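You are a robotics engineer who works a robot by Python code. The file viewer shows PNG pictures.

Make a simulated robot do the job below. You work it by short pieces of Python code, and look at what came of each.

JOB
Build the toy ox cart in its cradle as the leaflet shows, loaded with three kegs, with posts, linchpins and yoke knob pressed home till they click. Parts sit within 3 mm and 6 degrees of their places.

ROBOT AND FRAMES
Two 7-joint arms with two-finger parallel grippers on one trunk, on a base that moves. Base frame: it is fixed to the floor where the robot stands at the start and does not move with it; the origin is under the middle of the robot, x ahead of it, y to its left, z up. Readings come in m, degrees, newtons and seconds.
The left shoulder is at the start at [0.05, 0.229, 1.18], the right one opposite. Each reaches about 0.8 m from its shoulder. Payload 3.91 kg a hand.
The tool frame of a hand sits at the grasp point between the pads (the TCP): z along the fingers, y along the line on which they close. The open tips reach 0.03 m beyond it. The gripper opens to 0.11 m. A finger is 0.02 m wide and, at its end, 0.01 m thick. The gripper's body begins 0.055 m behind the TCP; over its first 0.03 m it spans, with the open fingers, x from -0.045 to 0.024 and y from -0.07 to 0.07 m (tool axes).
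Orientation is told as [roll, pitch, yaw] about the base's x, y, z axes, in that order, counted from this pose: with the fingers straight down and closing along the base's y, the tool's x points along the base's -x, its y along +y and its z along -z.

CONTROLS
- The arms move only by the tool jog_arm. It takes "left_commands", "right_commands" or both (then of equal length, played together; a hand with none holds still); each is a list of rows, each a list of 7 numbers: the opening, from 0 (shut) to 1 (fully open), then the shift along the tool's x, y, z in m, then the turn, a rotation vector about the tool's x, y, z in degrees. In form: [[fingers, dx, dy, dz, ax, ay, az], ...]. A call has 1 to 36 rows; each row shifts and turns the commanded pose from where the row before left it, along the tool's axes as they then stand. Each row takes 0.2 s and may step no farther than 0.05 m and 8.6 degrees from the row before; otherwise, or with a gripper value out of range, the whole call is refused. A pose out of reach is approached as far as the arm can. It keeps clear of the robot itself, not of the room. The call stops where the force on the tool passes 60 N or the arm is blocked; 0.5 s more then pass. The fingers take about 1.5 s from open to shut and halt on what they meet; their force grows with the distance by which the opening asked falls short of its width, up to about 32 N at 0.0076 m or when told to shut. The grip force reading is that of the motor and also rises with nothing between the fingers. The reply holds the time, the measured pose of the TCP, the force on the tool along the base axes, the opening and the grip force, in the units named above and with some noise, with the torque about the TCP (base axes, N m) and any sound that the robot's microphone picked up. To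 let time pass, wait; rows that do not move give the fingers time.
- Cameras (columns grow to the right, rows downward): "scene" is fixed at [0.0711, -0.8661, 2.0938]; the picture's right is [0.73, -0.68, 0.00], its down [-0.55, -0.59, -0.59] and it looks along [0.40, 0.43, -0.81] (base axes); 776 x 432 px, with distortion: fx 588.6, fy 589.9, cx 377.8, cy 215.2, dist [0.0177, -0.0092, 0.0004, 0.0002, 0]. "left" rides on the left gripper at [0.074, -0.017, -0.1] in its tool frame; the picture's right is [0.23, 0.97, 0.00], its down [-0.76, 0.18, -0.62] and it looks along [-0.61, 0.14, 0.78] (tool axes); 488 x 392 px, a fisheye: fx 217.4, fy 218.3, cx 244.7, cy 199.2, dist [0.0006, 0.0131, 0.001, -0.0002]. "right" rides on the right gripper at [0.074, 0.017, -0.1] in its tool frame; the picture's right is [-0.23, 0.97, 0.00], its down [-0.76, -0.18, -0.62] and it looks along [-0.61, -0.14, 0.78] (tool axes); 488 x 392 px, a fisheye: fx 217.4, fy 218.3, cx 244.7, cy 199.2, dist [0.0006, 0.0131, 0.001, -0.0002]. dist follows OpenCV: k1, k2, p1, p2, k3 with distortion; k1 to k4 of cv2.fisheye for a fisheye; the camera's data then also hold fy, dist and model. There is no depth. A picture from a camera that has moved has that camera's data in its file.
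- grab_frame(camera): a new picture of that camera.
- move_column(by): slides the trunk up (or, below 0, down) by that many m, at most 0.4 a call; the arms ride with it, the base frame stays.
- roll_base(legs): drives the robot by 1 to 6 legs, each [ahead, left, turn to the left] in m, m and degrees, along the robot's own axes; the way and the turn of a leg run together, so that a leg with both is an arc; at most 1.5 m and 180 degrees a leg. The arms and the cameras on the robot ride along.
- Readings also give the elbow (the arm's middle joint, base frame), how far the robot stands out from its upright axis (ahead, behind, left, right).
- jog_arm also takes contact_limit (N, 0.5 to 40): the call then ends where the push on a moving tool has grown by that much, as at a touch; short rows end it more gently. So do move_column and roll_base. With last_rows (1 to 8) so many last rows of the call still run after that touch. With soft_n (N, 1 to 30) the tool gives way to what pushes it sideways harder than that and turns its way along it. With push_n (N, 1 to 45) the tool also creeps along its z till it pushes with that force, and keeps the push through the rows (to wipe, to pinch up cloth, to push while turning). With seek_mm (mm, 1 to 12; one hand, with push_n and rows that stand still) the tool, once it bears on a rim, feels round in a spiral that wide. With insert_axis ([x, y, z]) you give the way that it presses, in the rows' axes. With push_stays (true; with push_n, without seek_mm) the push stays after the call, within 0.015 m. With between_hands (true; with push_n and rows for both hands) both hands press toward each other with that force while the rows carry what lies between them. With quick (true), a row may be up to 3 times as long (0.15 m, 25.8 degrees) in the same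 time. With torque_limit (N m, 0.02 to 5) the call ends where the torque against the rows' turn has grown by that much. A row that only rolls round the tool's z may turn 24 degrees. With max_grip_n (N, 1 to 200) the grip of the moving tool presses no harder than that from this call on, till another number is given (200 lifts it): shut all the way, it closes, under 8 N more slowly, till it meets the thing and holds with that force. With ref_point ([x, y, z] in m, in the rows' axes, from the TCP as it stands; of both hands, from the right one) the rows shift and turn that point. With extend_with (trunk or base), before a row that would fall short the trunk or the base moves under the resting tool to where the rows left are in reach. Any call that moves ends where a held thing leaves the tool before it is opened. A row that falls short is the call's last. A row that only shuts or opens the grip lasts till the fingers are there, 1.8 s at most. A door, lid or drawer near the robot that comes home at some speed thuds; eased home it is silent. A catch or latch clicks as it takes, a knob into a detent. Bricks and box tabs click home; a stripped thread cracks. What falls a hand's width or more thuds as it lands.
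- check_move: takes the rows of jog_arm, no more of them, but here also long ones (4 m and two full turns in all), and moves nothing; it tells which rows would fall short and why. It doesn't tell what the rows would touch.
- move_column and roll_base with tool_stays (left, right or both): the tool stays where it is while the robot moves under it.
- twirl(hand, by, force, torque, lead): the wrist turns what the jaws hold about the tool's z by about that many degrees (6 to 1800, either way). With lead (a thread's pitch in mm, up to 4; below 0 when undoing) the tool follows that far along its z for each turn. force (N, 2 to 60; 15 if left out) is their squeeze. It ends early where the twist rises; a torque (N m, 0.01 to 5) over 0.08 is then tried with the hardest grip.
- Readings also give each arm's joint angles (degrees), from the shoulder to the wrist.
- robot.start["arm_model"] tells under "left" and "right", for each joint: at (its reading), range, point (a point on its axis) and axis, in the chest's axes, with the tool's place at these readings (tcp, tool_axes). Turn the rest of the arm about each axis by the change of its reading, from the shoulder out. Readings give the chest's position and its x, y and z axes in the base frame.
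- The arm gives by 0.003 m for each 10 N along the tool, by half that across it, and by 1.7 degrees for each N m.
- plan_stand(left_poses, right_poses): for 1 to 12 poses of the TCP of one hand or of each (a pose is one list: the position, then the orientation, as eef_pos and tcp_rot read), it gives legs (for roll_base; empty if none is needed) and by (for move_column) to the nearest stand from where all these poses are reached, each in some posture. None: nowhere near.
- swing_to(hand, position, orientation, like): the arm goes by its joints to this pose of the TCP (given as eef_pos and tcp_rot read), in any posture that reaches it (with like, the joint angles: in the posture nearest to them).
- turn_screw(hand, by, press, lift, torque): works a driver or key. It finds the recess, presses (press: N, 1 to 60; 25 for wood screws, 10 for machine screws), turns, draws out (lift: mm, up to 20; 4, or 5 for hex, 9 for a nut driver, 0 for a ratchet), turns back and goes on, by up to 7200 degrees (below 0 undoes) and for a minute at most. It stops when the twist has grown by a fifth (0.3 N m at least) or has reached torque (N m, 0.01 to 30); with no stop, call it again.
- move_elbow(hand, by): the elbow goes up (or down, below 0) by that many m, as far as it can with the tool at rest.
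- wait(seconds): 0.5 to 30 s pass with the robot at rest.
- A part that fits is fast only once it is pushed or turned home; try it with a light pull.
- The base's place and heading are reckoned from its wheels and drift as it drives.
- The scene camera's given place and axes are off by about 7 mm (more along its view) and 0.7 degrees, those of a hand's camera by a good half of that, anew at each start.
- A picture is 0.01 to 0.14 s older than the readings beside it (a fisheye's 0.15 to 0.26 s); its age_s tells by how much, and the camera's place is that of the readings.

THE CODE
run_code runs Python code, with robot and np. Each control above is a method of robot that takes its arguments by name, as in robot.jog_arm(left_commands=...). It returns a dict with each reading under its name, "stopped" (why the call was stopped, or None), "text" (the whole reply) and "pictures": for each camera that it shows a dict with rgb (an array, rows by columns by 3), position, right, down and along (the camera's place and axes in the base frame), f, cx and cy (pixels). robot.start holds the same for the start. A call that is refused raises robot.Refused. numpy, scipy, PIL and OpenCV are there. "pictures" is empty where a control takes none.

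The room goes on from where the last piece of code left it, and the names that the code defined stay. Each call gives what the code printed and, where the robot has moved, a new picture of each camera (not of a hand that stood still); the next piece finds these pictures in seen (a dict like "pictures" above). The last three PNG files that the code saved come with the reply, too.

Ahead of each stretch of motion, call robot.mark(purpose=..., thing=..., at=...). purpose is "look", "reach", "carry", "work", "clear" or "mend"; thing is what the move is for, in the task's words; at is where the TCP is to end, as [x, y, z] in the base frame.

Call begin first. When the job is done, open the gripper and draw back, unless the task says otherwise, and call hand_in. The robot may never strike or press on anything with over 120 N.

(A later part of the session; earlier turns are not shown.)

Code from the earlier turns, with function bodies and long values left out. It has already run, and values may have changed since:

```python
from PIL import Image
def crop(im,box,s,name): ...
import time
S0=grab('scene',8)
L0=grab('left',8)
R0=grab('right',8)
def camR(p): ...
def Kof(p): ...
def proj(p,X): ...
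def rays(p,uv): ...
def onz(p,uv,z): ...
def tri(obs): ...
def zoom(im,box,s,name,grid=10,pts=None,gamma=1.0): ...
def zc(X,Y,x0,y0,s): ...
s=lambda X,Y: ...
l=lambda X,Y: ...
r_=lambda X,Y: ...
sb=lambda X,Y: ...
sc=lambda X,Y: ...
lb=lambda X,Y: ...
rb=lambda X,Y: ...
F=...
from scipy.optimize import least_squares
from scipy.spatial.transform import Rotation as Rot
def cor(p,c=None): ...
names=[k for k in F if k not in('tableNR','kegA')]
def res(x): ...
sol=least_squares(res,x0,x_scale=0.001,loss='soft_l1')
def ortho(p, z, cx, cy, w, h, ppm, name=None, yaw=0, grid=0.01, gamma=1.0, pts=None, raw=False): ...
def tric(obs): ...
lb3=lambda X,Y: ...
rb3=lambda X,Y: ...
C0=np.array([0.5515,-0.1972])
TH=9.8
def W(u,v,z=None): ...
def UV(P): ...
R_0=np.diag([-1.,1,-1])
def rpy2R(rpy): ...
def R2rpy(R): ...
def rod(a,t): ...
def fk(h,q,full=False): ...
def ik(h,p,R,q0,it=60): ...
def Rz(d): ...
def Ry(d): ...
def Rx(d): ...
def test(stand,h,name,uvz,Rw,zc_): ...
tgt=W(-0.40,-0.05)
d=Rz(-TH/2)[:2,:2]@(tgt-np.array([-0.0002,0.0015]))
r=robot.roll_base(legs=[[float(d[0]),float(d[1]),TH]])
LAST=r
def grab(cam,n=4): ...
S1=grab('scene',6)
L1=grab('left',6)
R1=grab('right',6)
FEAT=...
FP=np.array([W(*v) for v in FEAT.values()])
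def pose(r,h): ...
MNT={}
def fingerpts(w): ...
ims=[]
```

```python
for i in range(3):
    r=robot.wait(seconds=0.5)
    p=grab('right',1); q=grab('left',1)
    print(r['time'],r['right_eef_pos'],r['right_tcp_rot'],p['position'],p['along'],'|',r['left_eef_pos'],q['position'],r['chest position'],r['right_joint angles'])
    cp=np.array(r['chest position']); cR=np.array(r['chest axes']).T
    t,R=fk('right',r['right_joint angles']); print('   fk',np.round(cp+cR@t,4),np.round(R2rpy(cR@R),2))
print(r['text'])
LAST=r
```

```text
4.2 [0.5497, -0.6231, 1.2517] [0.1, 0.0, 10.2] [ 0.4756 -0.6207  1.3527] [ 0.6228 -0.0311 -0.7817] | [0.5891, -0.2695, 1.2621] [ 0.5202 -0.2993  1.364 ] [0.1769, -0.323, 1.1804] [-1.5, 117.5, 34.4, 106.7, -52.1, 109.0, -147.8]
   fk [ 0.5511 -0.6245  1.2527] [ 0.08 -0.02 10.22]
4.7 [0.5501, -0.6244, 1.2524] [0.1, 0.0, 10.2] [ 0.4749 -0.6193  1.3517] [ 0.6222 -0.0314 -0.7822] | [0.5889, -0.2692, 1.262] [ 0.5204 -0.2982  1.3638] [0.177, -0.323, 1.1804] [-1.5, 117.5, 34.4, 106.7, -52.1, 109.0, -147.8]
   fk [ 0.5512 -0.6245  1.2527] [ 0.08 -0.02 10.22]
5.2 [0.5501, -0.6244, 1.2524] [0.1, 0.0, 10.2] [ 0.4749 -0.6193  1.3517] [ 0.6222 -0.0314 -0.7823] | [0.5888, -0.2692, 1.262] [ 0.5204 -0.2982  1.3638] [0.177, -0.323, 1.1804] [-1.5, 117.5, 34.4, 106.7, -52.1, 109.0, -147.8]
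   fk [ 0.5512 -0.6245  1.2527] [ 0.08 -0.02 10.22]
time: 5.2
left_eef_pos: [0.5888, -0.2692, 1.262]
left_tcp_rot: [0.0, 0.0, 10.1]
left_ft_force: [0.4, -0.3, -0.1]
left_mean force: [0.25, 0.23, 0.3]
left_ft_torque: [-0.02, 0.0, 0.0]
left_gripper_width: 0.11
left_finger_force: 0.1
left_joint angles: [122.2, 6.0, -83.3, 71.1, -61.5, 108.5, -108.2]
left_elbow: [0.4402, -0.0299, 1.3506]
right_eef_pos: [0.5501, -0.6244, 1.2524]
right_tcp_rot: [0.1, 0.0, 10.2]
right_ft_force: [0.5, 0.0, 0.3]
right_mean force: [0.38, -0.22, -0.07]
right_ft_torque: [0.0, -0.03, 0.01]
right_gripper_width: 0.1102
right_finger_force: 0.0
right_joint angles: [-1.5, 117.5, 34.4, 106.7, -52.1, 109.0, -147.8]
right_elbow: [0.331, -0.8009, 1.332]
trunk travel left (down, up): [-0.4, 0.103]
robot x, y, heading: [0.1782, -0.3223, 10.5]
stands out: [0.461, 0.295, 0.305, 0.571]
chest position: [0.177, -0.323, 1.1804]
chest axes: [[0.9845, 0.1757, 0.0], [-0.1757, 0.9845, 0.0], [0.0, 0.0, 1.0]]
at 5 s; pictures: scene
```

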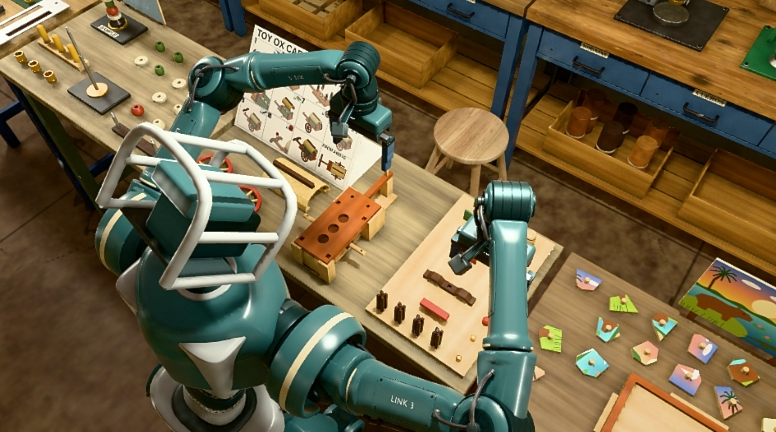

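```python
# given (nominal) mounts, averaged
GM={}
for h in ('left','right'):
    Rm=Rot.from_matrix([m[1] for m in MNT[h]]).mean().as_matrix(); GM[h]=[np.mean([m[0] for m in MNT[h]],0),Rm]
VIEWS={}
def addview(name,p,r,ep):
    v=dict(p=p,cam=p['cam'],ep=ep,name=name,r={k:x for k,x in r.items() if k not in('pictures','arm_model')} if r else None)
    if p['cam']!='scene':
        h=p['cam']; t,R=pose(r,h); Rc=camR(p)
        R2=Rc@GM[h][1].T; t2=p['position']-R2@GM[h][0]
        v['t']=(t+t2)/2; v['R']=Rot.from_matrix([R,R2]).mean().as_matrix(); v['dt']=t2-t
    VIEWS[name]=v; PAR.setdefault('view_'+name,np.zeros(6)); 
    PRI['view_'+name]=(np.zeros(6),np.r_[[0.0006]*3,[np.radians(0.06)]*3] if p['cam']!='scene' else np.full(6,1e-7))
    return v
PAR={};PRI={}
def setpar(k,v,sig):
    PAR[k]=np.atleast_1d(np.array(v,float)); PRI[k]=(PAR[k].copy(),np.broadcast_to(np.array(sig,float),PAR[k].shape).copy())
setpar('ep0',[C0[0],C0[1],np.radians(TH)],[0.05,0.05,0.1]); setpar('ep1',[C0[0],C0[1],np.radians(TH)],[0.05,0.05,0.1])
setpar('mnt_scene',np.zeros(6),[0.006]*3+[np.radians(0.5)]*3)
for h in ('left','right'): setpar('mnt_'+h,np.zeros(6),[0.003]*3+[np.radians(0.3)]*3)
# cart: post a,b; seat u,v; keg pitch; axle hole v; zbed; z axle top; peg u, z
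setpar('cart',[0.0675,0.041,0.1035,0.025,0.038,0.085,0.938,0.92,0.2134,0.9543],0.01)
def feat(n,P):
    a,b,su,sv,kp,av,zb,za,pu,pz=P['cart']
    D={'sqRR':(-a,-b,zb),'sqRL':(-a,b,zb),'sqFR':(a,-b,zb),'sqFL':(a,b,zb),'seatR':(su,-sv,zb),'seatL':(su,sv,zb),'keg0':(-kp,0,zb),'keg1':(0,0,zb),'keg2':(kp,0,zb),'axR':(0,-av,za),'axL':(0,av,za),'pegtop':(pu,0,pz)}
    return np.array(D[n]) if n in D else P['pt_'+n]
def b2c(t,R,e):
    Q=Rz(-np.degrees(e[2])); return Q@(t-np.array([e[0],e[1],0])),Q@R
def toolpose(name,P=None):
    P=P or PAR; v=VIEWS[name]; d=P['view_'+name]
    t,R=b2c(v['t'],v['R'],P['ep%d'%v['ep']]); return t+d[:3],Rot.from_rotvec(d[3:]).as_matrix()@R
def mount(h,P=None):
    P=P or PAR; m=P['mnt_'+h]; return GM[h][0]+m[:3],Rot.from_rotvec(m[3:]).as_matrix()@GM[h][1]
def cam(name,P=None):
    P=P or PAR; v=VIEWS[name]; p=v['p']; q=dict(p)
    if v['cam']=='scene':
        m=P['mnt_scene']; t,R=b2c(p['position']+m[:3],Rot.from_rotvec(m[3:]).as_matrix()@camR(p),P['ep0'])
    else:
        t,R=toolpose(name,P); mt,mR=mount(v['cam'],P); t=t+R@mt; R=R@mR
    q['position']=t; q['right'],q['down'],q['along']=R.T; return q
OBS=[]  # (view, feature, uv, sigma)
EDG=[]  # (view, fn(P)->Nx3, uv Nx2, normal Nx2, sigma, tag)
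def solve(free=None,verbose=True,views=None):
    ob=[o for o in OBS if views is None or o[0] in views]; ed=[o for o in EDG if views is None or o[0] in views]
    vs=sorted({o[0] for o in ob}|{o[0] for o in ed})
    keys=free or [k for k in PAR if not k.startswith('view_') or (k[5:] in vs and VIEWS[k[5:]]['cam']!='scene')]
    ix=np.cumsum([0]+[len(PAR[k]) for k in keys])
    byv={v:[o for o in ob if o[0]==v] for v in vs}
    def un(x):
        P=dict(PAR); P.update({k:x[ix[i]:ix[i+1]] for i,k in enumerate(keys)}); return P
    def res(x):
        P=un(x); out=[]
        for v in vs:
            c=cam(v,P); o=byv[v]
            if o: out.append(((proj(c,[feat(k[1],P) for k in o])-[k[2] for k in o])/np.array([k[3] for k in o])[:,None]).ravel())
            for e in ed:
                if e[0]==v: out.append(((proj(c,e[1](P))-e[2])*e[3]).sum(1)/e[4])
        out=np.concatenate(out); out=np.sign(out)*np.sqrt(8*(np.sqrt(1+out**2/4)-1))
        return np.concatenate([out]+[(P[k]-PRI[k][0])/PRI[k][1] for k in keys])
    s=least_squares(res,np.concatenate([PAR[k] for k in keys]),x_scale=0.001,diff_step=None,max_nfev=25)
    PAR.update({k:v.copy() for k,v in un(s.x).items()})
    cov=np.linalg.inv(s.jac.T@s.jac); sd=np.sqrt(np.diag(cov)); global SD; SD={k:sd[ix[i]:ix[i+1]] for i,k in enumerate(keys)}
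    if verbose:
        print('cost %.1f n %d'%(s.cost,len(s.fun)))
        for k in keys:
            if k.startswith('mnt') or k.startswith('view'): print(k,np.round(PAR[k][:3]*1000,1),np.round(np.degrees(PAR[k][3:]),2),'sd',np.round(SD[k][:3]*1000,1))
            else: print(k,np.round(PAR[k],4),'sd',np.round(SD[k]*1000,1))
addview('S0',S0,None,0);addview('L0',L0,robot.start,0);addview('R0',R0,robot.start,0)
L1=grab('left',6);R1=grab('right',6)
addview('S1',S1,None,1);addview('L1',L1,LAST,1);addview('R1',R1,LAST,1)
nm={id(S0):'S0',id(L0):'L0',id(R0):'R0'}
cartf=['sqRR','sqRL','sqFR','sqFL','seatR','seatL','keg0','keg1','keg2','axR','axL','pegtop']
for k,X in zip(names,sol.x[18:].reshape(-1,3)):
    if k in ('post0','post3','ridgeL','ridgeR','cornerRR'): continue
    if k not in cartf: setpar('pt_'+k,UV(X),0.05)
    for p,uv in F[k]: OBS.append((nm[id(p)],k,uv,0.3 if k in cartf[:11]+['yokehole'] else 0.6))
def pick(view,x0,y0,s,d,sig=0.3):
    for k,(X,Y) in d.items():
        OBS[:]=[o for o in OBS if not(o[0]==view and o[1]==k)]
        OBS.append((view,k,zc(X,Y,x0,y0,s),sig))
pick('S0',290,160,9,{'keg1':(391,615)})
pick('L0',110,80,8,{'sqRL':(467,231)})
pick('L1',230,30,7,{'sqRR':(322,158),'sqRL':(608,252),'keg0':(435,302),'keg1':(395,429),'keg2':(356,552),'sqFR':(189,613),'sqFL':(454,683),'seatR':(210,734),'seatL':(367,775),'axL':(646,504)})
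pick('R1',225,55,6,{'sqRR':(1147,154),'sqRL':(1293,160),'keg0':(1217,231),'keg1':(1207,323),'keg2':(1194,412),'sqFR':(1113,486),'sqFL':(1249,472),'seatR':(1128,560),'seatL':(1210,550),'axR':(1019,317),'yokehole':(498,492)})
pick('R1',225,55,6,{'knob':(202,486),'pin1':(147,202),'pin2':(181,357),'trayNL':(765,58)},0.6)
pick('L1',95,15,6,{'knob':(76,378),'yokehole':(319,451),'trayNL':(720,73)},0.6)
for k,u in (('kegA',(0.176,-0.391,0.9)),('kegB',(0.2335,-0.3833,0.9)),('kegC',(0.299,-0.38,0.9))): setpar('pt_'+k,u,0.05)
pick('S0',350,180,5,{'kegA':(798,455),'kegB':(843,363),'kegC':(903,273)},0.6)
pick('R1',225,55,6,{'kegA':(303,792),'kegB':(339,902),'kegC':(358,1000)},0.7)
t0=time.time(); solve(); print(time.time()-t0)
zoom(S0,(490,222,545,292),14,'a.png',5)
```

```text
cost 16.4 n 242
ep0 [ 0.5531 -0.1973  0.1708] sd [3.  2.6 3.9]
ep1 [ 0.5564 -0.1976  0.1673] sd [2.6 3.  3.9]
mnt_scene [0.5 0.8 3.8] [-0.   -0.24 -0.26] sd [4.8 4.9 5. ]
mnt_left [ 1.  -1.  -1.5] [ 0.07 -0.06  0.  ] sd [2.4 2.4 2.1]
mnt_right [-0.9  0.8  2.9] [-0.14 -0.11 -0.05] sd [2.3 2.2 2.1]
cart [0.0677 0.0408 0.1034 0.0249 0.038  0.085  0.9384 0.9199 0.2133 0.9551] sd [0.4 0.3 0.7 0.3 0.3 0.5 3.1 3.2 2.3 3.8]
view_L0 [-0.  -0.1  0.1] [-0. -0. -0.] sd [0.6 0.6 0.6]
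view_R0 [ 0.   0.1 -0. ] [ 0.01 -0.    0.01] sd [0.6 0.6 0.6]
view_L1 [-0.  0. -0.] [-0. -0.  0.] sd [0.6 0.6 0.6]
view_R1 [ 0.  -0.  -0.1] [-0. -0. -0.] sd [0.6 0.6 0.6]
pt_yokehole [ 0.0657 -0.2961  0.8808] sd [0.9 1.6 3.5]
pt_knob [ 0.0442 -0.4109  0.8751] sd [1.3 2.3 3.9]
pt_pin1 [-0.0692 -0.4085  0.8733] sd [1.6 2.3 4.4]
pt_pin2 [-0.0089 -0.4086  0.8729] sd [1.4 2.3 4. ]
pt_trayNL [-0.094  -0.1692  0.8665] sd [1.  1.2 3.7]
pt_wheel2 [-0.017   0.4303  0.8733] sd [2.7 4.8 6.8]
pt_wheel1 [-0.051   0.2858  0.879 ] sd [2.  2.6 5.6]
pt_kegA [ 0.1655 -0.3938  0.9173] sd [ 9.5  2.8 14.2]
pt_kegB [ 0.2148 -0.3872  0.9303] sd [ 9.2  2.7 12.2]
pt_kegC [ 0.2816 -0.3842  0.9244] sd [ 8.9  2.7 10.8]
1.5450060367584229
at 5 s; pictures: a.png
```

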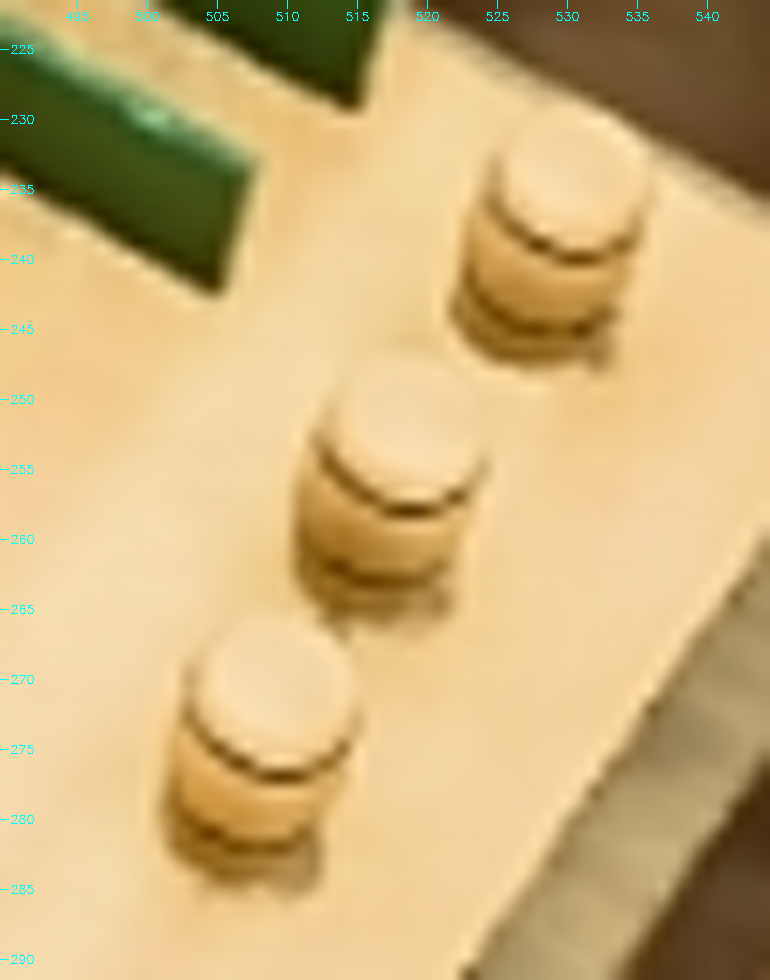

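```python
from scipy.interpolate import CubicSpline, PchipInterpolator
from scipy.spatial.transform import Slerp, RotationSpline
EP=1
def c2b(t,R):
    e=PAR['ep%d'%EP]; Q=Rz(np.degrees(e[2])); return Q@np.array(t,float)+[e[0],e[1],0],Q@R
def meas(h,r=None): return b2c(*pose(r or LAST,h),PAR['ep%d'%EP])
def ori(yaw=0,tilt=0,roll=0): return Rz(yaw)@Ry(-tilt)@Rx(roll)@R_0
CMD={}; GR={'left':1.0,'right':1.0}
for h,vn in (('left','L1'),('right','R1')): CMD[h]=(VIEWS[vn]['t'].copy(),VIEWS[vn]['R'].copy())
def cur(h): return b2c(*CMD[h],PAR['ep%d'%EP])
def plan(h,wps,n=None,step=0.04,rstep=7.0,blend=0.03,ease=True):
    """wps: list of (pos or None, R or None, opening m or None) in cart frame. Polyline with rounded corners."""
    t0,R0_=cur(h); Ps=[t0];Rs=[R0_];Gs=[GR[h]]
    for w in wps:
        w=list(w)+[None]*(3-len(w))
        Ps.append(Ps[-1] if w[0] is None else np.array(w[0],float)); Rs.append(Rs[-1] if w[1] is None else w[1]); Gs.append(Gs[-1] if w[2] is None else w[2]/0.11)
    Ps=np.array(Ps); RR=Rot.from_matrix(Rs)
    L=np.array([max(np.linalg.norm(Ps[i+1]-Ps[i]),np.degrees((RR[i].inv()*RR[i+1]).magnitude())*step/rstep,1e-5) for i in range(len(Ps)-1)])
    S=np.r_[0,np.cumsum(L)]; sl=Slerp(S,RR)
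    def at(s):
        p=np.array([np.interp(s,S,Ps[:,k]) for k in range(3)]); R=sl([min(max(s,0),S[-1])])[0]
        for i in range(1,len(S)-1):
            b=min(blend,L[i-1]/2,L[i]/2)
            if abs(s-S[i])<b:
                a=(s-S[i]+b)/(2*b); A=Ps[i]+(Ps[i-1]-Ps[i])*b/L[i-1]; B=Ps[i]+(Ps[i+1]-Ps[i])*b/L[i]
                p=(1-a)**2*A+2*a*(1-a)*Ps[i]+a*a*B
        return p,R.as_matrix(),float(np.interp(s,S,Gs))
    def prof(n):
        if not ease or n<3: return np.arange(1,n+1)/n
        k=np.arange(n); v=np.minimum(1,np.minimum((k+1)/3.0,(n-k)/3.5)); return np.cumsum(v)/v.sum()
    m=1
    while np.diff(np.r_[0,prof(m)]).max()*S[-1]>step: m+=1
    if n is not None: m=max(m,n)
    return [at(s*S[-1]) for s in prof(m)]
def torows(h,pl):
    t,R=cur(h); rows=[]
    for p,Rn,g in pl:
        rows.append([float(np.clip(g,0,1))]+[float(x) for x in R.T@(p-t)]+[float(x) for x in np.degrees(Rot.from_matrix(R.T@Rn).as_rotvec())]); t,R=p,Rn
    return rows
LOG=[]
def report(r,hs):
    for h in hs:
        t,R=meas(h,r); tc,Rc=cur(h); Q=Rz(-np.degrees(PAR['ep%d'%EP][2]))
        f=r.get(h+'_mean force',r[h+'_ft_force'])
        print('%s t=%.1f pos'%(h,r['time']),np.round(t,4),'meas-cmd',np.round((t-tc)*1000,1),np.round(np.degrees(Rot.from_matrix(R@Rc.T).as_rotvec()),2),'F',np.round(Q@np.array(f),1),'T',np.round(Q@np.array(r[h+'_ft_torque']),2),'w',r[h+'_gripper_width'],'gf',r[h+'_finger_force'],'q',np.round(r[h+'_joint angles']).astype(int).tolist())
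    known=('time','left_','right_','trunk travel','robot x','stands out','chest')
    ex=[x for x in r['text'].split('\n') if not x.startswith(known)]
    if r['stopped'] or ex: print('  stopped:',r['stopped'],'|',ex)
def run(plans,hold=0,check=False,sync=False,**kw):
    global LAST
    rows={h:torows(h,pl) for h,pl in plans.items()}; n=max(len(x) for x in rows.values())+hold
    for h in rows: rows[h]+=[[rows[h][-1][0],0,0,0,0,0,0]]*(n-len(rows[h]))
    args={h+'_commands':x for h,x in rows.items()}
    if check:
        r=robot.check_move(**args); print(n,'rows:',r['text']); return r
    r=robot.jog_arm(**args,**kw); LAST=r
    for h,pl in plans.items():
        CMD[h]=c2b(pl[-1][0],pl[-1][1]); GR[h]=pl[-1][2]
    LOG.append((r['time'],{h:(CMD[h],pose(r,h)) for h in plans},r['stopped']))
    report(r,plans)
    if r['stopped'] or sync:
        for h in plans: CMD[h]=pose(r,h)
    return r
def both(wl,wr,**k):
    n=max(len(plan('left',wl,**k)),len(plan('right',wr,**k)))
    return {'left':plan('left',wl,n=n,**k),'right':plan('right',wr,n=n,**k)}
def mark(purpose,thing,p): robot.mark(purpose=purpose,thing=thing,at=[round(float(x),4) for x in c2b(p,np.eye(3))[0]])
def snap(name,h,n=4):
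    p=grab(h,n); addview(name,p,LAST if h!='scene' else None,EP); return p
print(cur('left')[0],cur('right')[0])
pl=both([((-0.05,0.26,1.05),ori(-5),0.11)],[((0.15,-0.393,1.06),ori(-5),0.07),((0.176,-0.391,0.965),ori(-5),0.055)],blend=0.06)
run(pl,check=True);
```

```text
[ 0.02013866 -0.07569125  1.26181228] [-0.07744251 -0.41898527  1.25115289]
13 rows: every row is in reach
at 5 s; pictures: scene
```

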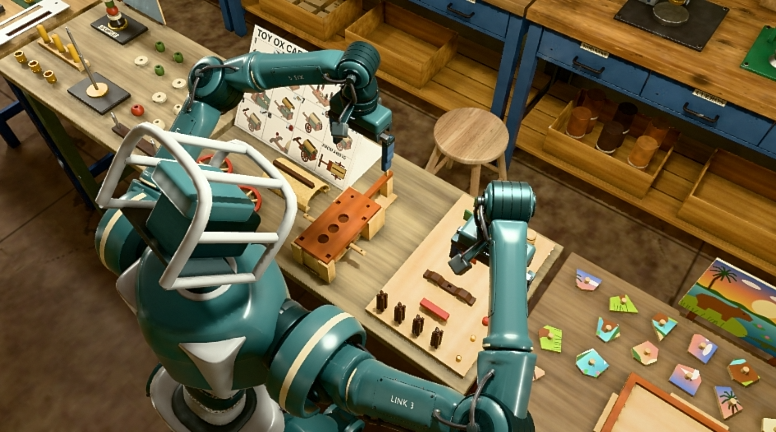

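```python
mark('reach','first keg',(0.176,-0.391,0.965))
run(pl)
R2=snap('R2','right'); L2=snap('L2','left')
def allpts(): return np.array([feat(k,PAR) for k in cartf]+[PAR[k] for k in PAR if k.startswith('pt_')])
zoom(R2,(90,0,488,270),3.5,'a.png',20,pts=proj(cam('R2'),allpts()))
zoom(L2,(0,0,488,270),3,'b.png',20,pts=proj(cam('L2'),allpts()))
```

```text
left t=8.6 pos [-0.05    0.2588  1.0499] meas-cmd [-0.  -1.2 -0.1] [-0.3   0.03 -0.08] F [-0.1  0.1 -0.4] T [-0.04  0.03  0.  ] w 0.11 gf 0.1 q [110, 77, -100, 125, -80, 95, -137]
right t=8.6 pos [ 0.1779 -0.3907  0.9647] meas-cmd [ 1.9  0.3 -0.3] [0.21 0.08 0.02] F [-0.2 -0.6  0. ] T [0.02 0.05 0.01] w 0.0556 gf 0.1 q [-67, 146, 38, 67, -54, 65, -159]
  stopped: None | ["left joints allow a turn about the tool's z of: [30.0, -310.0]", "right joints allow a turn about the tool's z of: [330.0, -10.0]"]
at 9 s; pictures: scene, right, left, a.png, b.png
```

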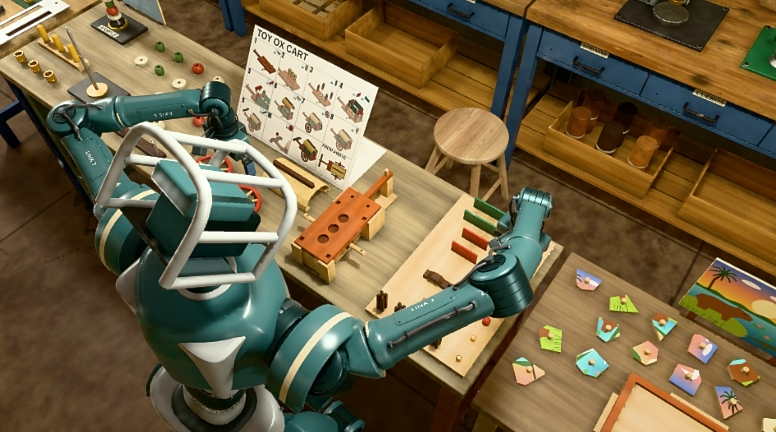

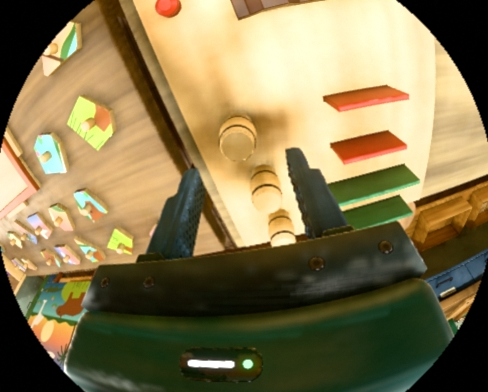

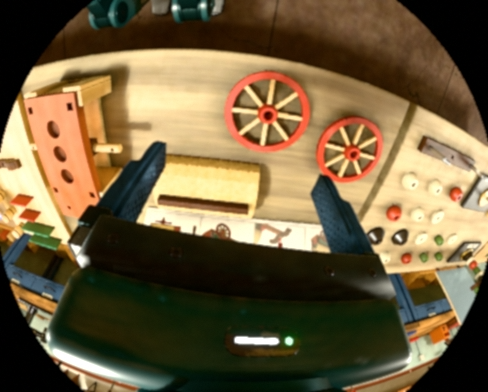

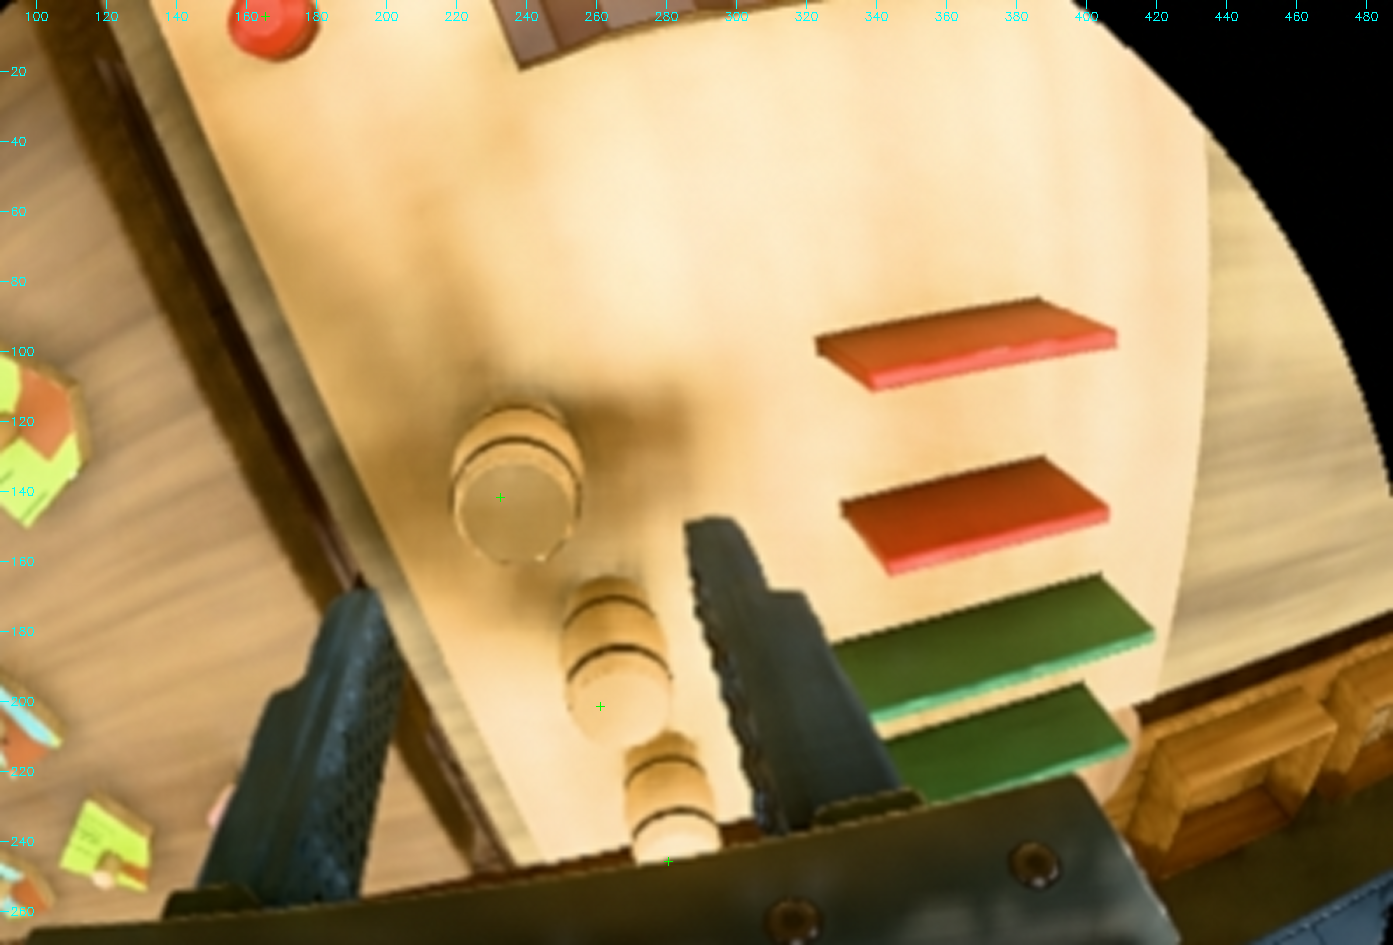

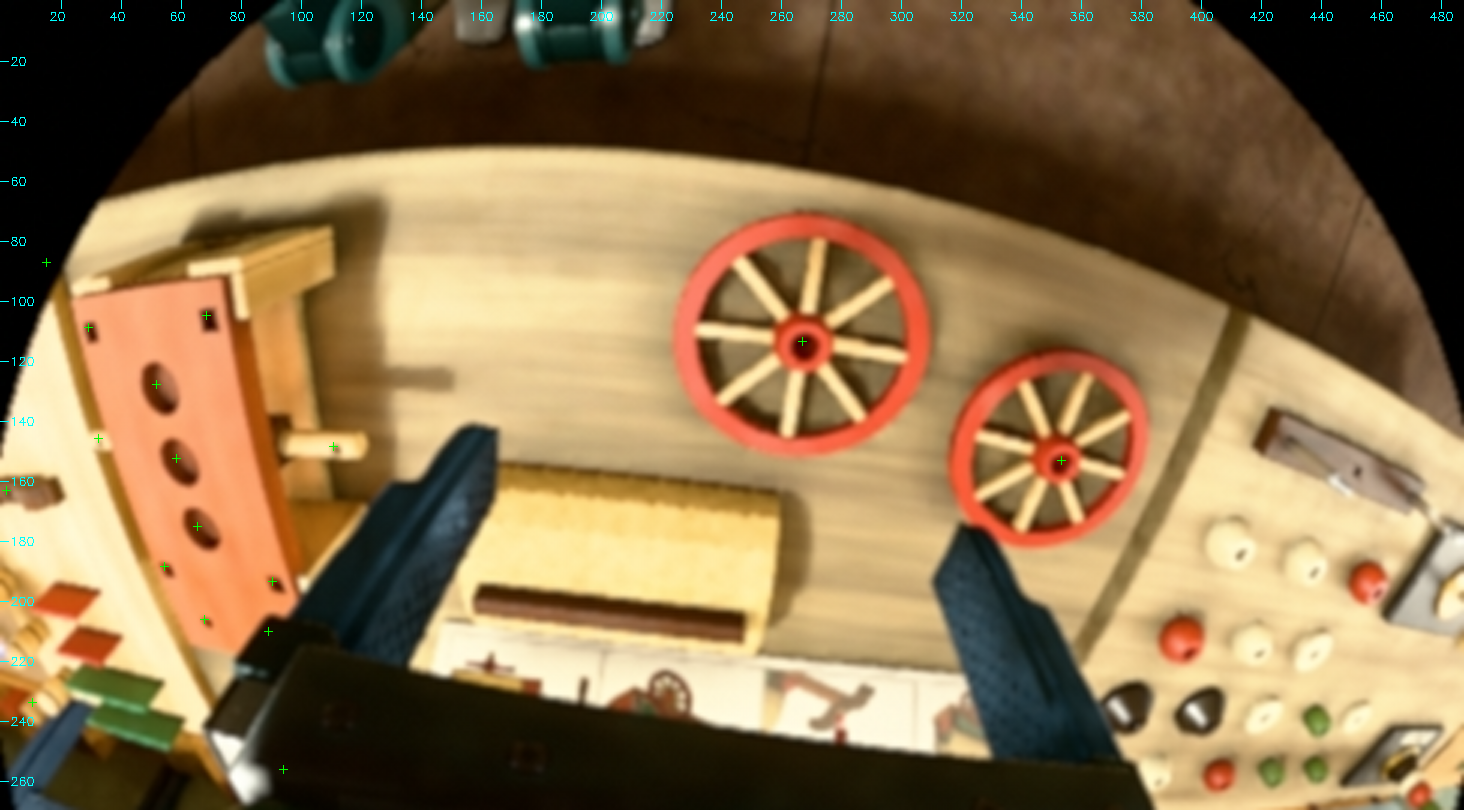

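```python
zoom(R2,(205,105,305,250),8,'a.png',10,gamma=1.5)
zoom(R2,(315,75,430,225),8,'b.png',10)
zoom(S0,(440,190,530,270),12,'c.png',10)
r=run({'right':plan('right',[((0.176,-0.391,0.9),),((0.176,-0.391,1.0),),((0.038,0,1.05),),((0.038,0,0.975),)])},check=True); print(r)
```

```text
19 rows: right hand would fall short: row 2, 3, 10, 11, 12, 13, 14, 15, 16, 17, 19 (row 2: joint 1, 2 at its end (1 is at the shoulder); short by 0.026 m and 0.0 degrees; another posture of the arm reaches the last pose; with extend_with the robot looks for a place from which the rows are in reach)
{'stopped': None, 'text': 'right hand would fall short: row 2, 3, 10, 11, 12, 13, 14, 15, 16, 17, 19 (row 2: joint 1, 2 at its end (1 is at the shoulder); short by 0.026 m and 0.0 degrees; another posture of the arm reaches the last pose; with extend_with the robot looks for a place from which the rows are in reach)', 'right hand would fall short': 'row 2, 3, 10, 11, 12, 13, 14, 15, 16, 17, 19 (row 2: joint 1, 2 at its end (1 is at the shoulder); short by 0.026 m and 0.0 degrees; another posture of the arm reaches the last pose; with extend_with the robot looks for a place from which the rows are in reach)', 'pictures': {}}
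at 9 s; pictures: scene, a.png, b.png, c.png
```

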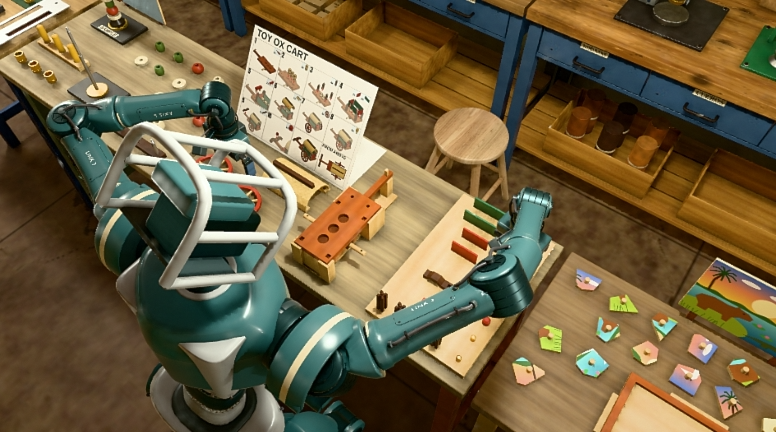

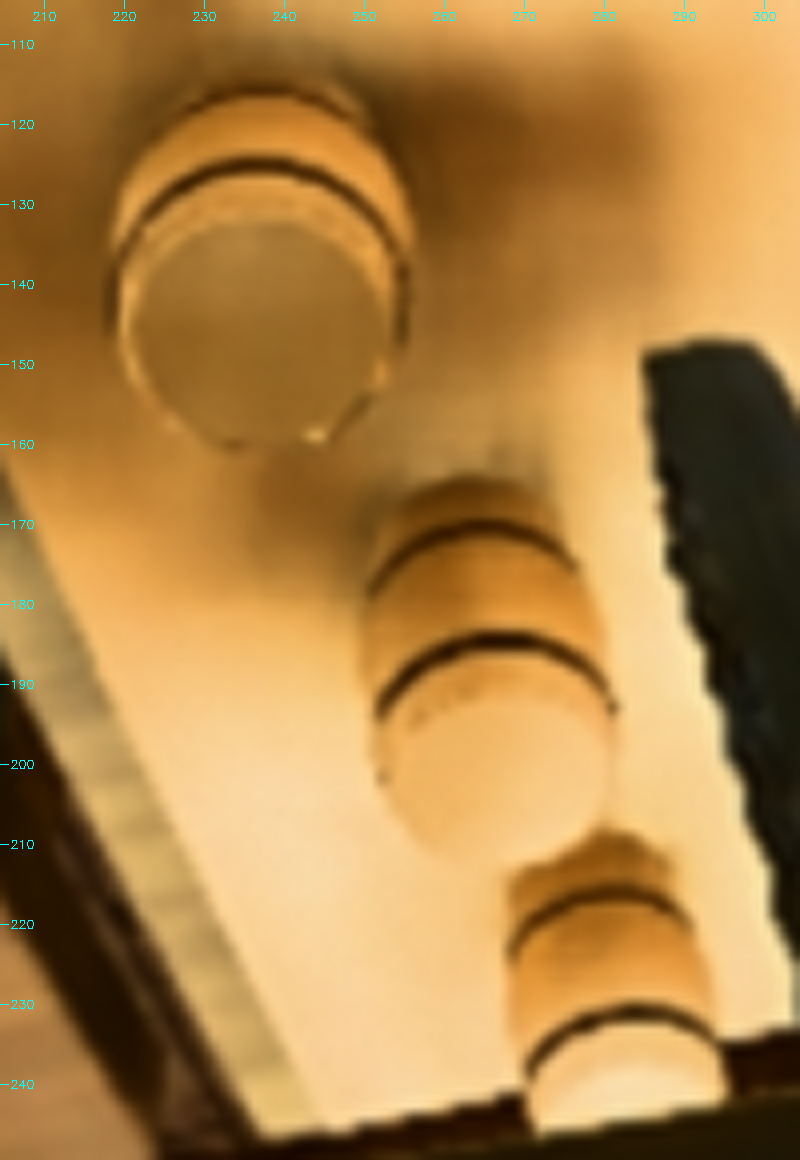

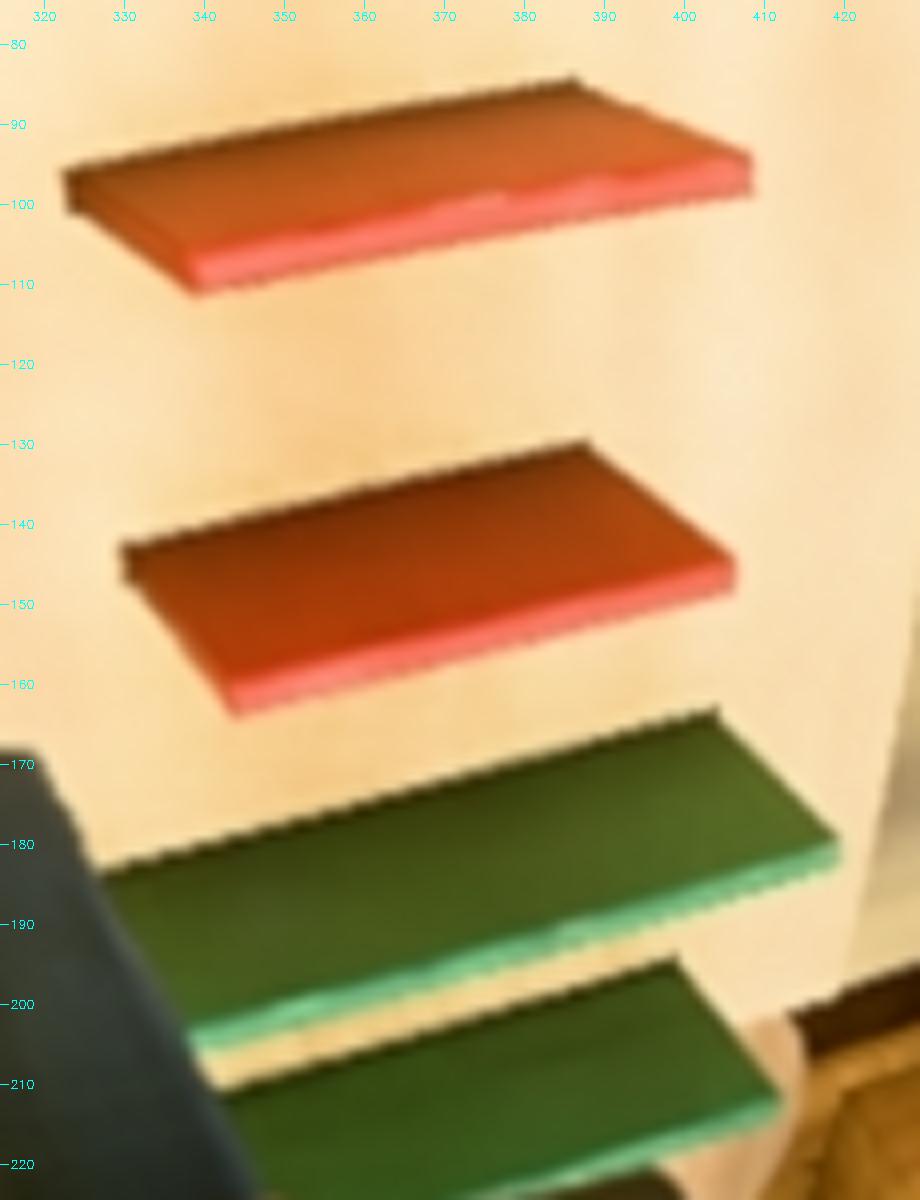

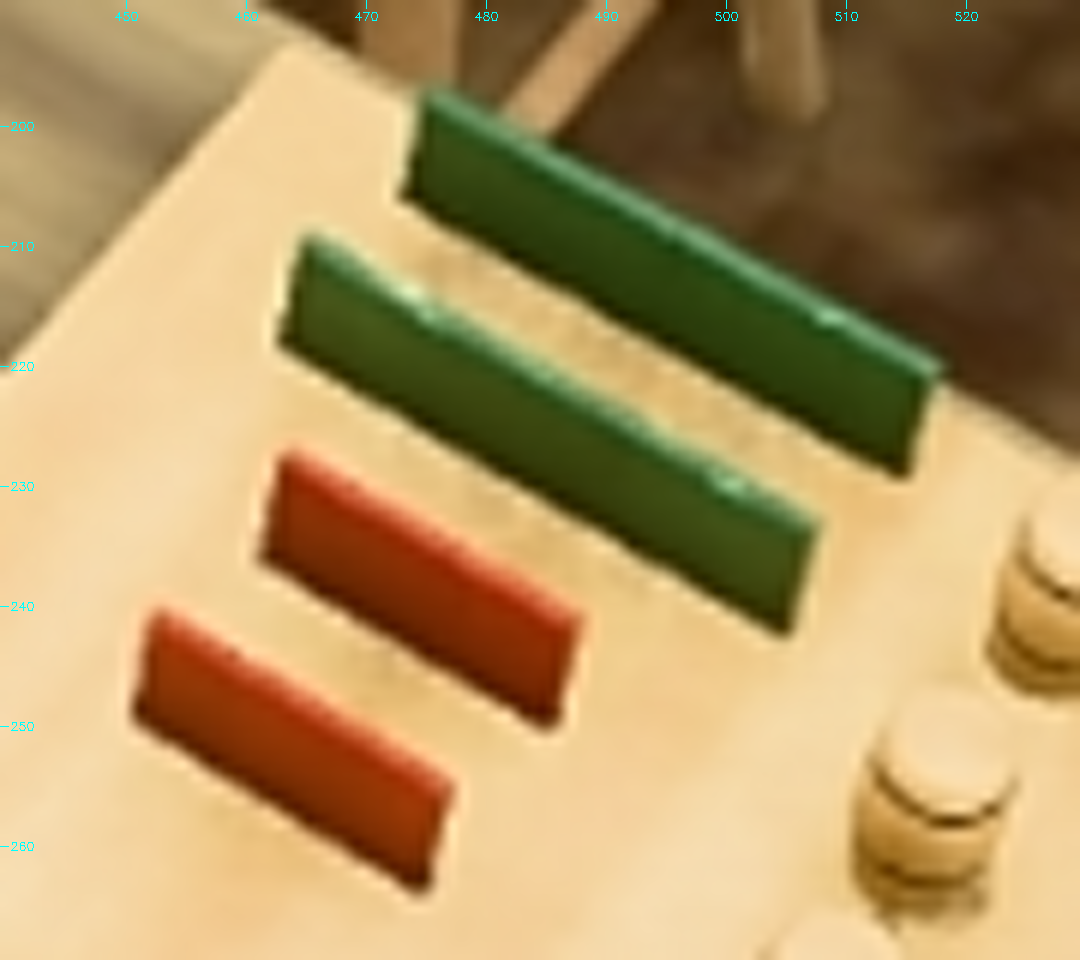

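```python
def chest(r=None):
    r=r or LAST; return b2c(np.array(r['chest position']),np.array(r['chest axes']).T,PAR['ep%d'%EP])
def fkc(h,q):
    cp,cR=chest(); p,R,P,A=fk(h,q,True); return cp+cR@p,cR@R,cp+P@cR.T
def ikc(h,p,R,q0,it=60):
    cp,cR=chest(); return ik(h,cR.T@(np.array(p)-cp),cR.T@R,q0,it)
print(chest()[0])
q0=np.array(LAST['right_joint angles'])
def showpath(h,q0,q1,n=8):
    for a in np.linspace(0,1,n+1):
        p,R,P=fkc(h,q0+(q1-q0)*a); print(np.round(p,3),'z-axis',np.round(R[:,2],2),'elbow',np.round(P[3],2))
for like in ([57,77,-56,88,-97,92,-151],[110,45,-130,70,-60,70,-155]):
    q1,e1,e2,_=ikc('right',(0.176,-0.391,0.98),ori(-10),like); print(np.round(q1),e1,e2); showpath('right',q0,q1)
```

```text
[-0.39638314 -0.05972087  1.1797    ]
[  88.   45.  -88.   67.  -91.   90. -147.] 2.2887833992611187e-16 3.401281791374867e-14
[ 0.177 -0.39   0.964] z-axis [-0.  0. -1.] elbow [-0.09 -0.45  1.27]
[ 0.139 -0.566  1.055] z-axis [ 0.09 -0.15 -0.98] elbow [-0.17 -0.51  1.31]
[ 0.049 -0.687  1.081] z-axis [ 0.1  -0.17 -0.98] elbow [-0.25 -0.55  1.31]
[-0.03  -0.739  1.037] z-axis [ 0.08 -0.07 -0.99] elbow [-0.31 -0.58  1.27]
[-0.057 -0.723  0.957] z-axis [ 0.07  0.09 -0.99] elbow [-0.33 -0.6   1.2 ]
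[-0.024 -0.656  0.891] z-axis [ 0.03  0.25 -0.97] elbow [-0.3  -0.59  1.14]
[ 0.044 -0.562  0.871] z-axis [-0.03  0.31 -0.95] elbow [-0.24 -0.57  1.11]
[ 0.117 -0.467  0.903] z-axis [-0.06  0.23 -0.97] elbow [-0.17 -0.54  1.12]
[ 0.176 -0.391  0.98 ] z-axis [ 0. -0. -1.] elbow [-0.11 -0.49  1.17]
[  95.   44. -101.   67.  -84.   85. -147.] 1.6653345369377348e-16 4.157688820107336e-14
[ 0.177 -0.39   0.964] z-axis [-0.  0. -1.] elbow [-0.09 -0.45  1.27]
[ 0.137 -0.571  1.056] z-axis [ 0.1  -0.15 -0.98] elbow [-0.17 -0.51  1.31]
[ 0.043 -0.693  1.079] z-axis [ 0.11 -0.16 -0.98] elbow [-0.25 -0.55  1.31]
[-0.036 -0.742  1.028] z-axis [ 0.1  -0.05 -0.99] elbow [-0.31 -0.58  1.27]
[-0.058 -0.718  0.944] z-axis [ 0.09  0.13 -0.99] elbow [-0.33 -0.6   1.2 ]
[-0.02  -0.643  0.878] z-axis [ 0.05  0.29 -0.95] elbow [-0.3  -0.59  1.14]
[ 0.05  -0.544  0.863] z-axis [-0.02  0.35 -0.94] elbow [-0.24 -0.57  1.11]
[ 0.12  -0.454  0.9  ] z-axis [-0.06  0.25 -0.97] elbow [-0.16 -0.54  1.13]
[ 0.176 -0.391  0.98 ] z-axis [ 0. -0. -1.] elbow [-0.11 -0.49  1.2 ]
at 9 s; pictures: none, as the robot has not moved
```

```python
def solve_wrist(h,q,R):
    q=np.array(q,float)
    f=lambda w:Rot.from_matrix(R@fkc(h,np.r_[q[:4],w])[1].T).as_rotvec()
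    q[4:]=least_squares(f,q[4:]).x; return q
for q3 in (-10,-5,0,5,10,15):
  for q4 in (100,115):
    q=solve_wrist('right',[0,90,q3,q4,-80,90,-150],ori(-10)); print(np.round(q),np.round(fkc('right',q)[0],3))
qA=solve_wrist('right',[0,100,15,112,-70,90,-150],ori(-10)); print('A',np.round(qA),np.round(fkc('right',qA)[0],3))
showpath('right',q0,qA,6)
q1,_,_,_=ikc('right',(0.15,-0.391,1.03),ori(-10),[57,77,-56,88,-97,92,-151]); print(np.round(q1)); showpath('right',qA,q1,6)
```

```text
[   0.   90.  -10.  100.  -92.   80. -159.] [-0.028 -0.563  0.934]
[   0.   90.  -10.  115.  -94.   81. -144.] [-0.047 -0.487  0.938]
[   0.   90.   -5.  100.  -91.   85. -159.] [-0.024 -0.563  0.962]
[   0.   90.   -5.  115.  -92.   85. -144.] [-0.043 -0.487  0.964]
[   0.   90.    0.  100.  -90.   90. -159.] [-0.023 -0.563  0.99 ]
[   0.   90.    0.  115.  -90.   90. -144.] [-0.042 -0.487  0.99 ]
[   0.   90.    5.  100.  -89.   95. -159.] [-0.024 -0.563  1.018]
[   0.   90.    5.  115.  -88.   95. -144.] [-0.043 -0.487  1.016]
[   0.   90.   10.  100.  -88.  100. -159.] [-0.028 -0.563  1.045]
[   0.   90.   10.  115.  -86.   99. -144.] [-0.047 -0.487  1.042]
[   0.   90.   15.  100.  -87.  105. -159.] [-0.034 -0.563  1.072]
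[   0.   90.   15.  115.  -84.  104. -144.] [-0.052 -0.487  1.067]
A [   0.  100.   15.  112.  -75.  100. -145.] [-0.047 -0.485  1.105]
[ 0.177 -0.39   0.964] z-axis [-0.  0. -1.] elbow [-0.09 -0.45  1.27]
[ 0.142 -0.44   1.017] z-axis [-0.01 -0.04 -1.  ] elbow [-0.14 -0.49  1.3 ]
[ 0.099 -0.475  1.057] z-axis [-0.03 -0.05 -1.  ] elbow [-0.18 -0.52  1.32]
[ 0.054 -0.496  1.082] z-axis [-0.04 -0.04 -1.  ] elbow [-0.23 -0.54  1.32]
[ 0.013 -0.504  1.096] z-axis [-0.04 -0.03 -1.  ] elbow [-0.27 -0.56  1.3 ]
[-0.021 -0.499  1.103] z-axis [-0.03 -0.01 -1.  ] elbow [-0.3  -0.58  1.27]
[-0.047 -0.485  1.105] z-axis [ 0. -0. -1.] elbow [-0.32 -0.59  1.24]
[  96.   49.  -92.   76.  -87.   93. -143.]
[-0.047 -0.485  1.105] z-axis [ 0. -0. -1.] elbow [-0.32 -0.59  1.24]
[-0.035 -0.505  1.07 ] z-axis [ 0.02  0.15 -0.99] elbow [-0.32 -0.6   1.19]
[-0.009 -0.497  1.032] z-axis [ 0.01  0.27 -0.96] elbow [-0.3  -0.59  1.15]
[ 0.027 -0.469  1.003] z-axis [-0.01  0.33 -0.95] elbow [-0.26 -0.58  1.13]
[ 0.069 -0.432  0.991] z-axis [-0.04  0.31 -0.95] elbow [-0.21 -0.56  1.13]
[ 0.11  -0.402  0.998] z-axis [-0.05  0.19 -0.98] elbow [-0.16 -0.54  1.15]
[ 0.15  -0.391  1.03 ] z-axis [ 0. -0. -1.] elbow [-0.13 -0.51  1.2 ]
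at 9 s; pictures: none, as the robot has not moved
```

```python
pl={'right':plan('right',[((0.12,-0.42,1.04),ori(-8)),((-0.04,-0.48,1.07),ori(-10))],blend=0.06)}
c=run(pl,check=True)
if 'every row' in c['text']:
    mark('reach','first keg (change of shoulder posture)',(-0.04,-0.48,1.07))
    run(pl)
    R3=snap('R3','right')
    qA=np.array(LAST['right_joint angles']); showpath('right',qA,q1,8)
    zoom(R3,(200,0,488,250),4.5,'a.png',20,pts=proj(cam('R3'),allpts()))
```

```text
10 rows: every row is in reach
right t=11.1 pos [-0.0402 -0.48    1.0702] meas-cmd [-0.2  0.   0.2] [-0.21 -0.06  0.22] F [-0.2  0.   0.4] T [ 0.01  0.03 -0.02] w 0.0556 gf 0.1 q [-1, 103, 7, 114, -76, 90, -145]
  stopped: None | ["right joints allow a turn about the tool's z of: [340.0, -20.0]"]
[-0.04  -0.48   1.069] z-axis [ 0. -0. -1.] elbow [-0.32 -0.59  1.25]
[-0.034 -0.5    1.048] z-axis [ 0.02  0.1  -1.  ] elbow [-0.33 -0.6   1.22]
[-0.022 -0.505  1.023] z-axis [ 0.03  0.19 -0.98] elbow [-0.32 -0.6   1.18]
[-0.001 -0.494  0.999] z-axis [ 0.02  0.27 -0.96] elbow [-0.3  -0.59  1.15]
[ 0.026 -0.472  0.982] z-axis [ 0.    0.31 -0.95] elbow [-0.27 -0.59  1.13]
[ 0.057 -0.445  0.975] z-axis [-0.03  0.31 -0.95] elbow [-0.23 -0.57  1.13]
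[ 0.089 -0.418  0.98 ] z-axis [-0.04  0.25 -0.97] elbow [-0.19 -0.55  1.14]
[ 0.12  -0.399  0.997] z-axis [-0.04  0.15 -0.99] elbow [-0.15 -0.53  1.16]
[ 0.15  -0.391  1.03 ] z-axis [ 0. -0. -1.] elbow [-0.13 -0.51  1.2 ]
at 11 s; pictures: scene, right, a.png
```

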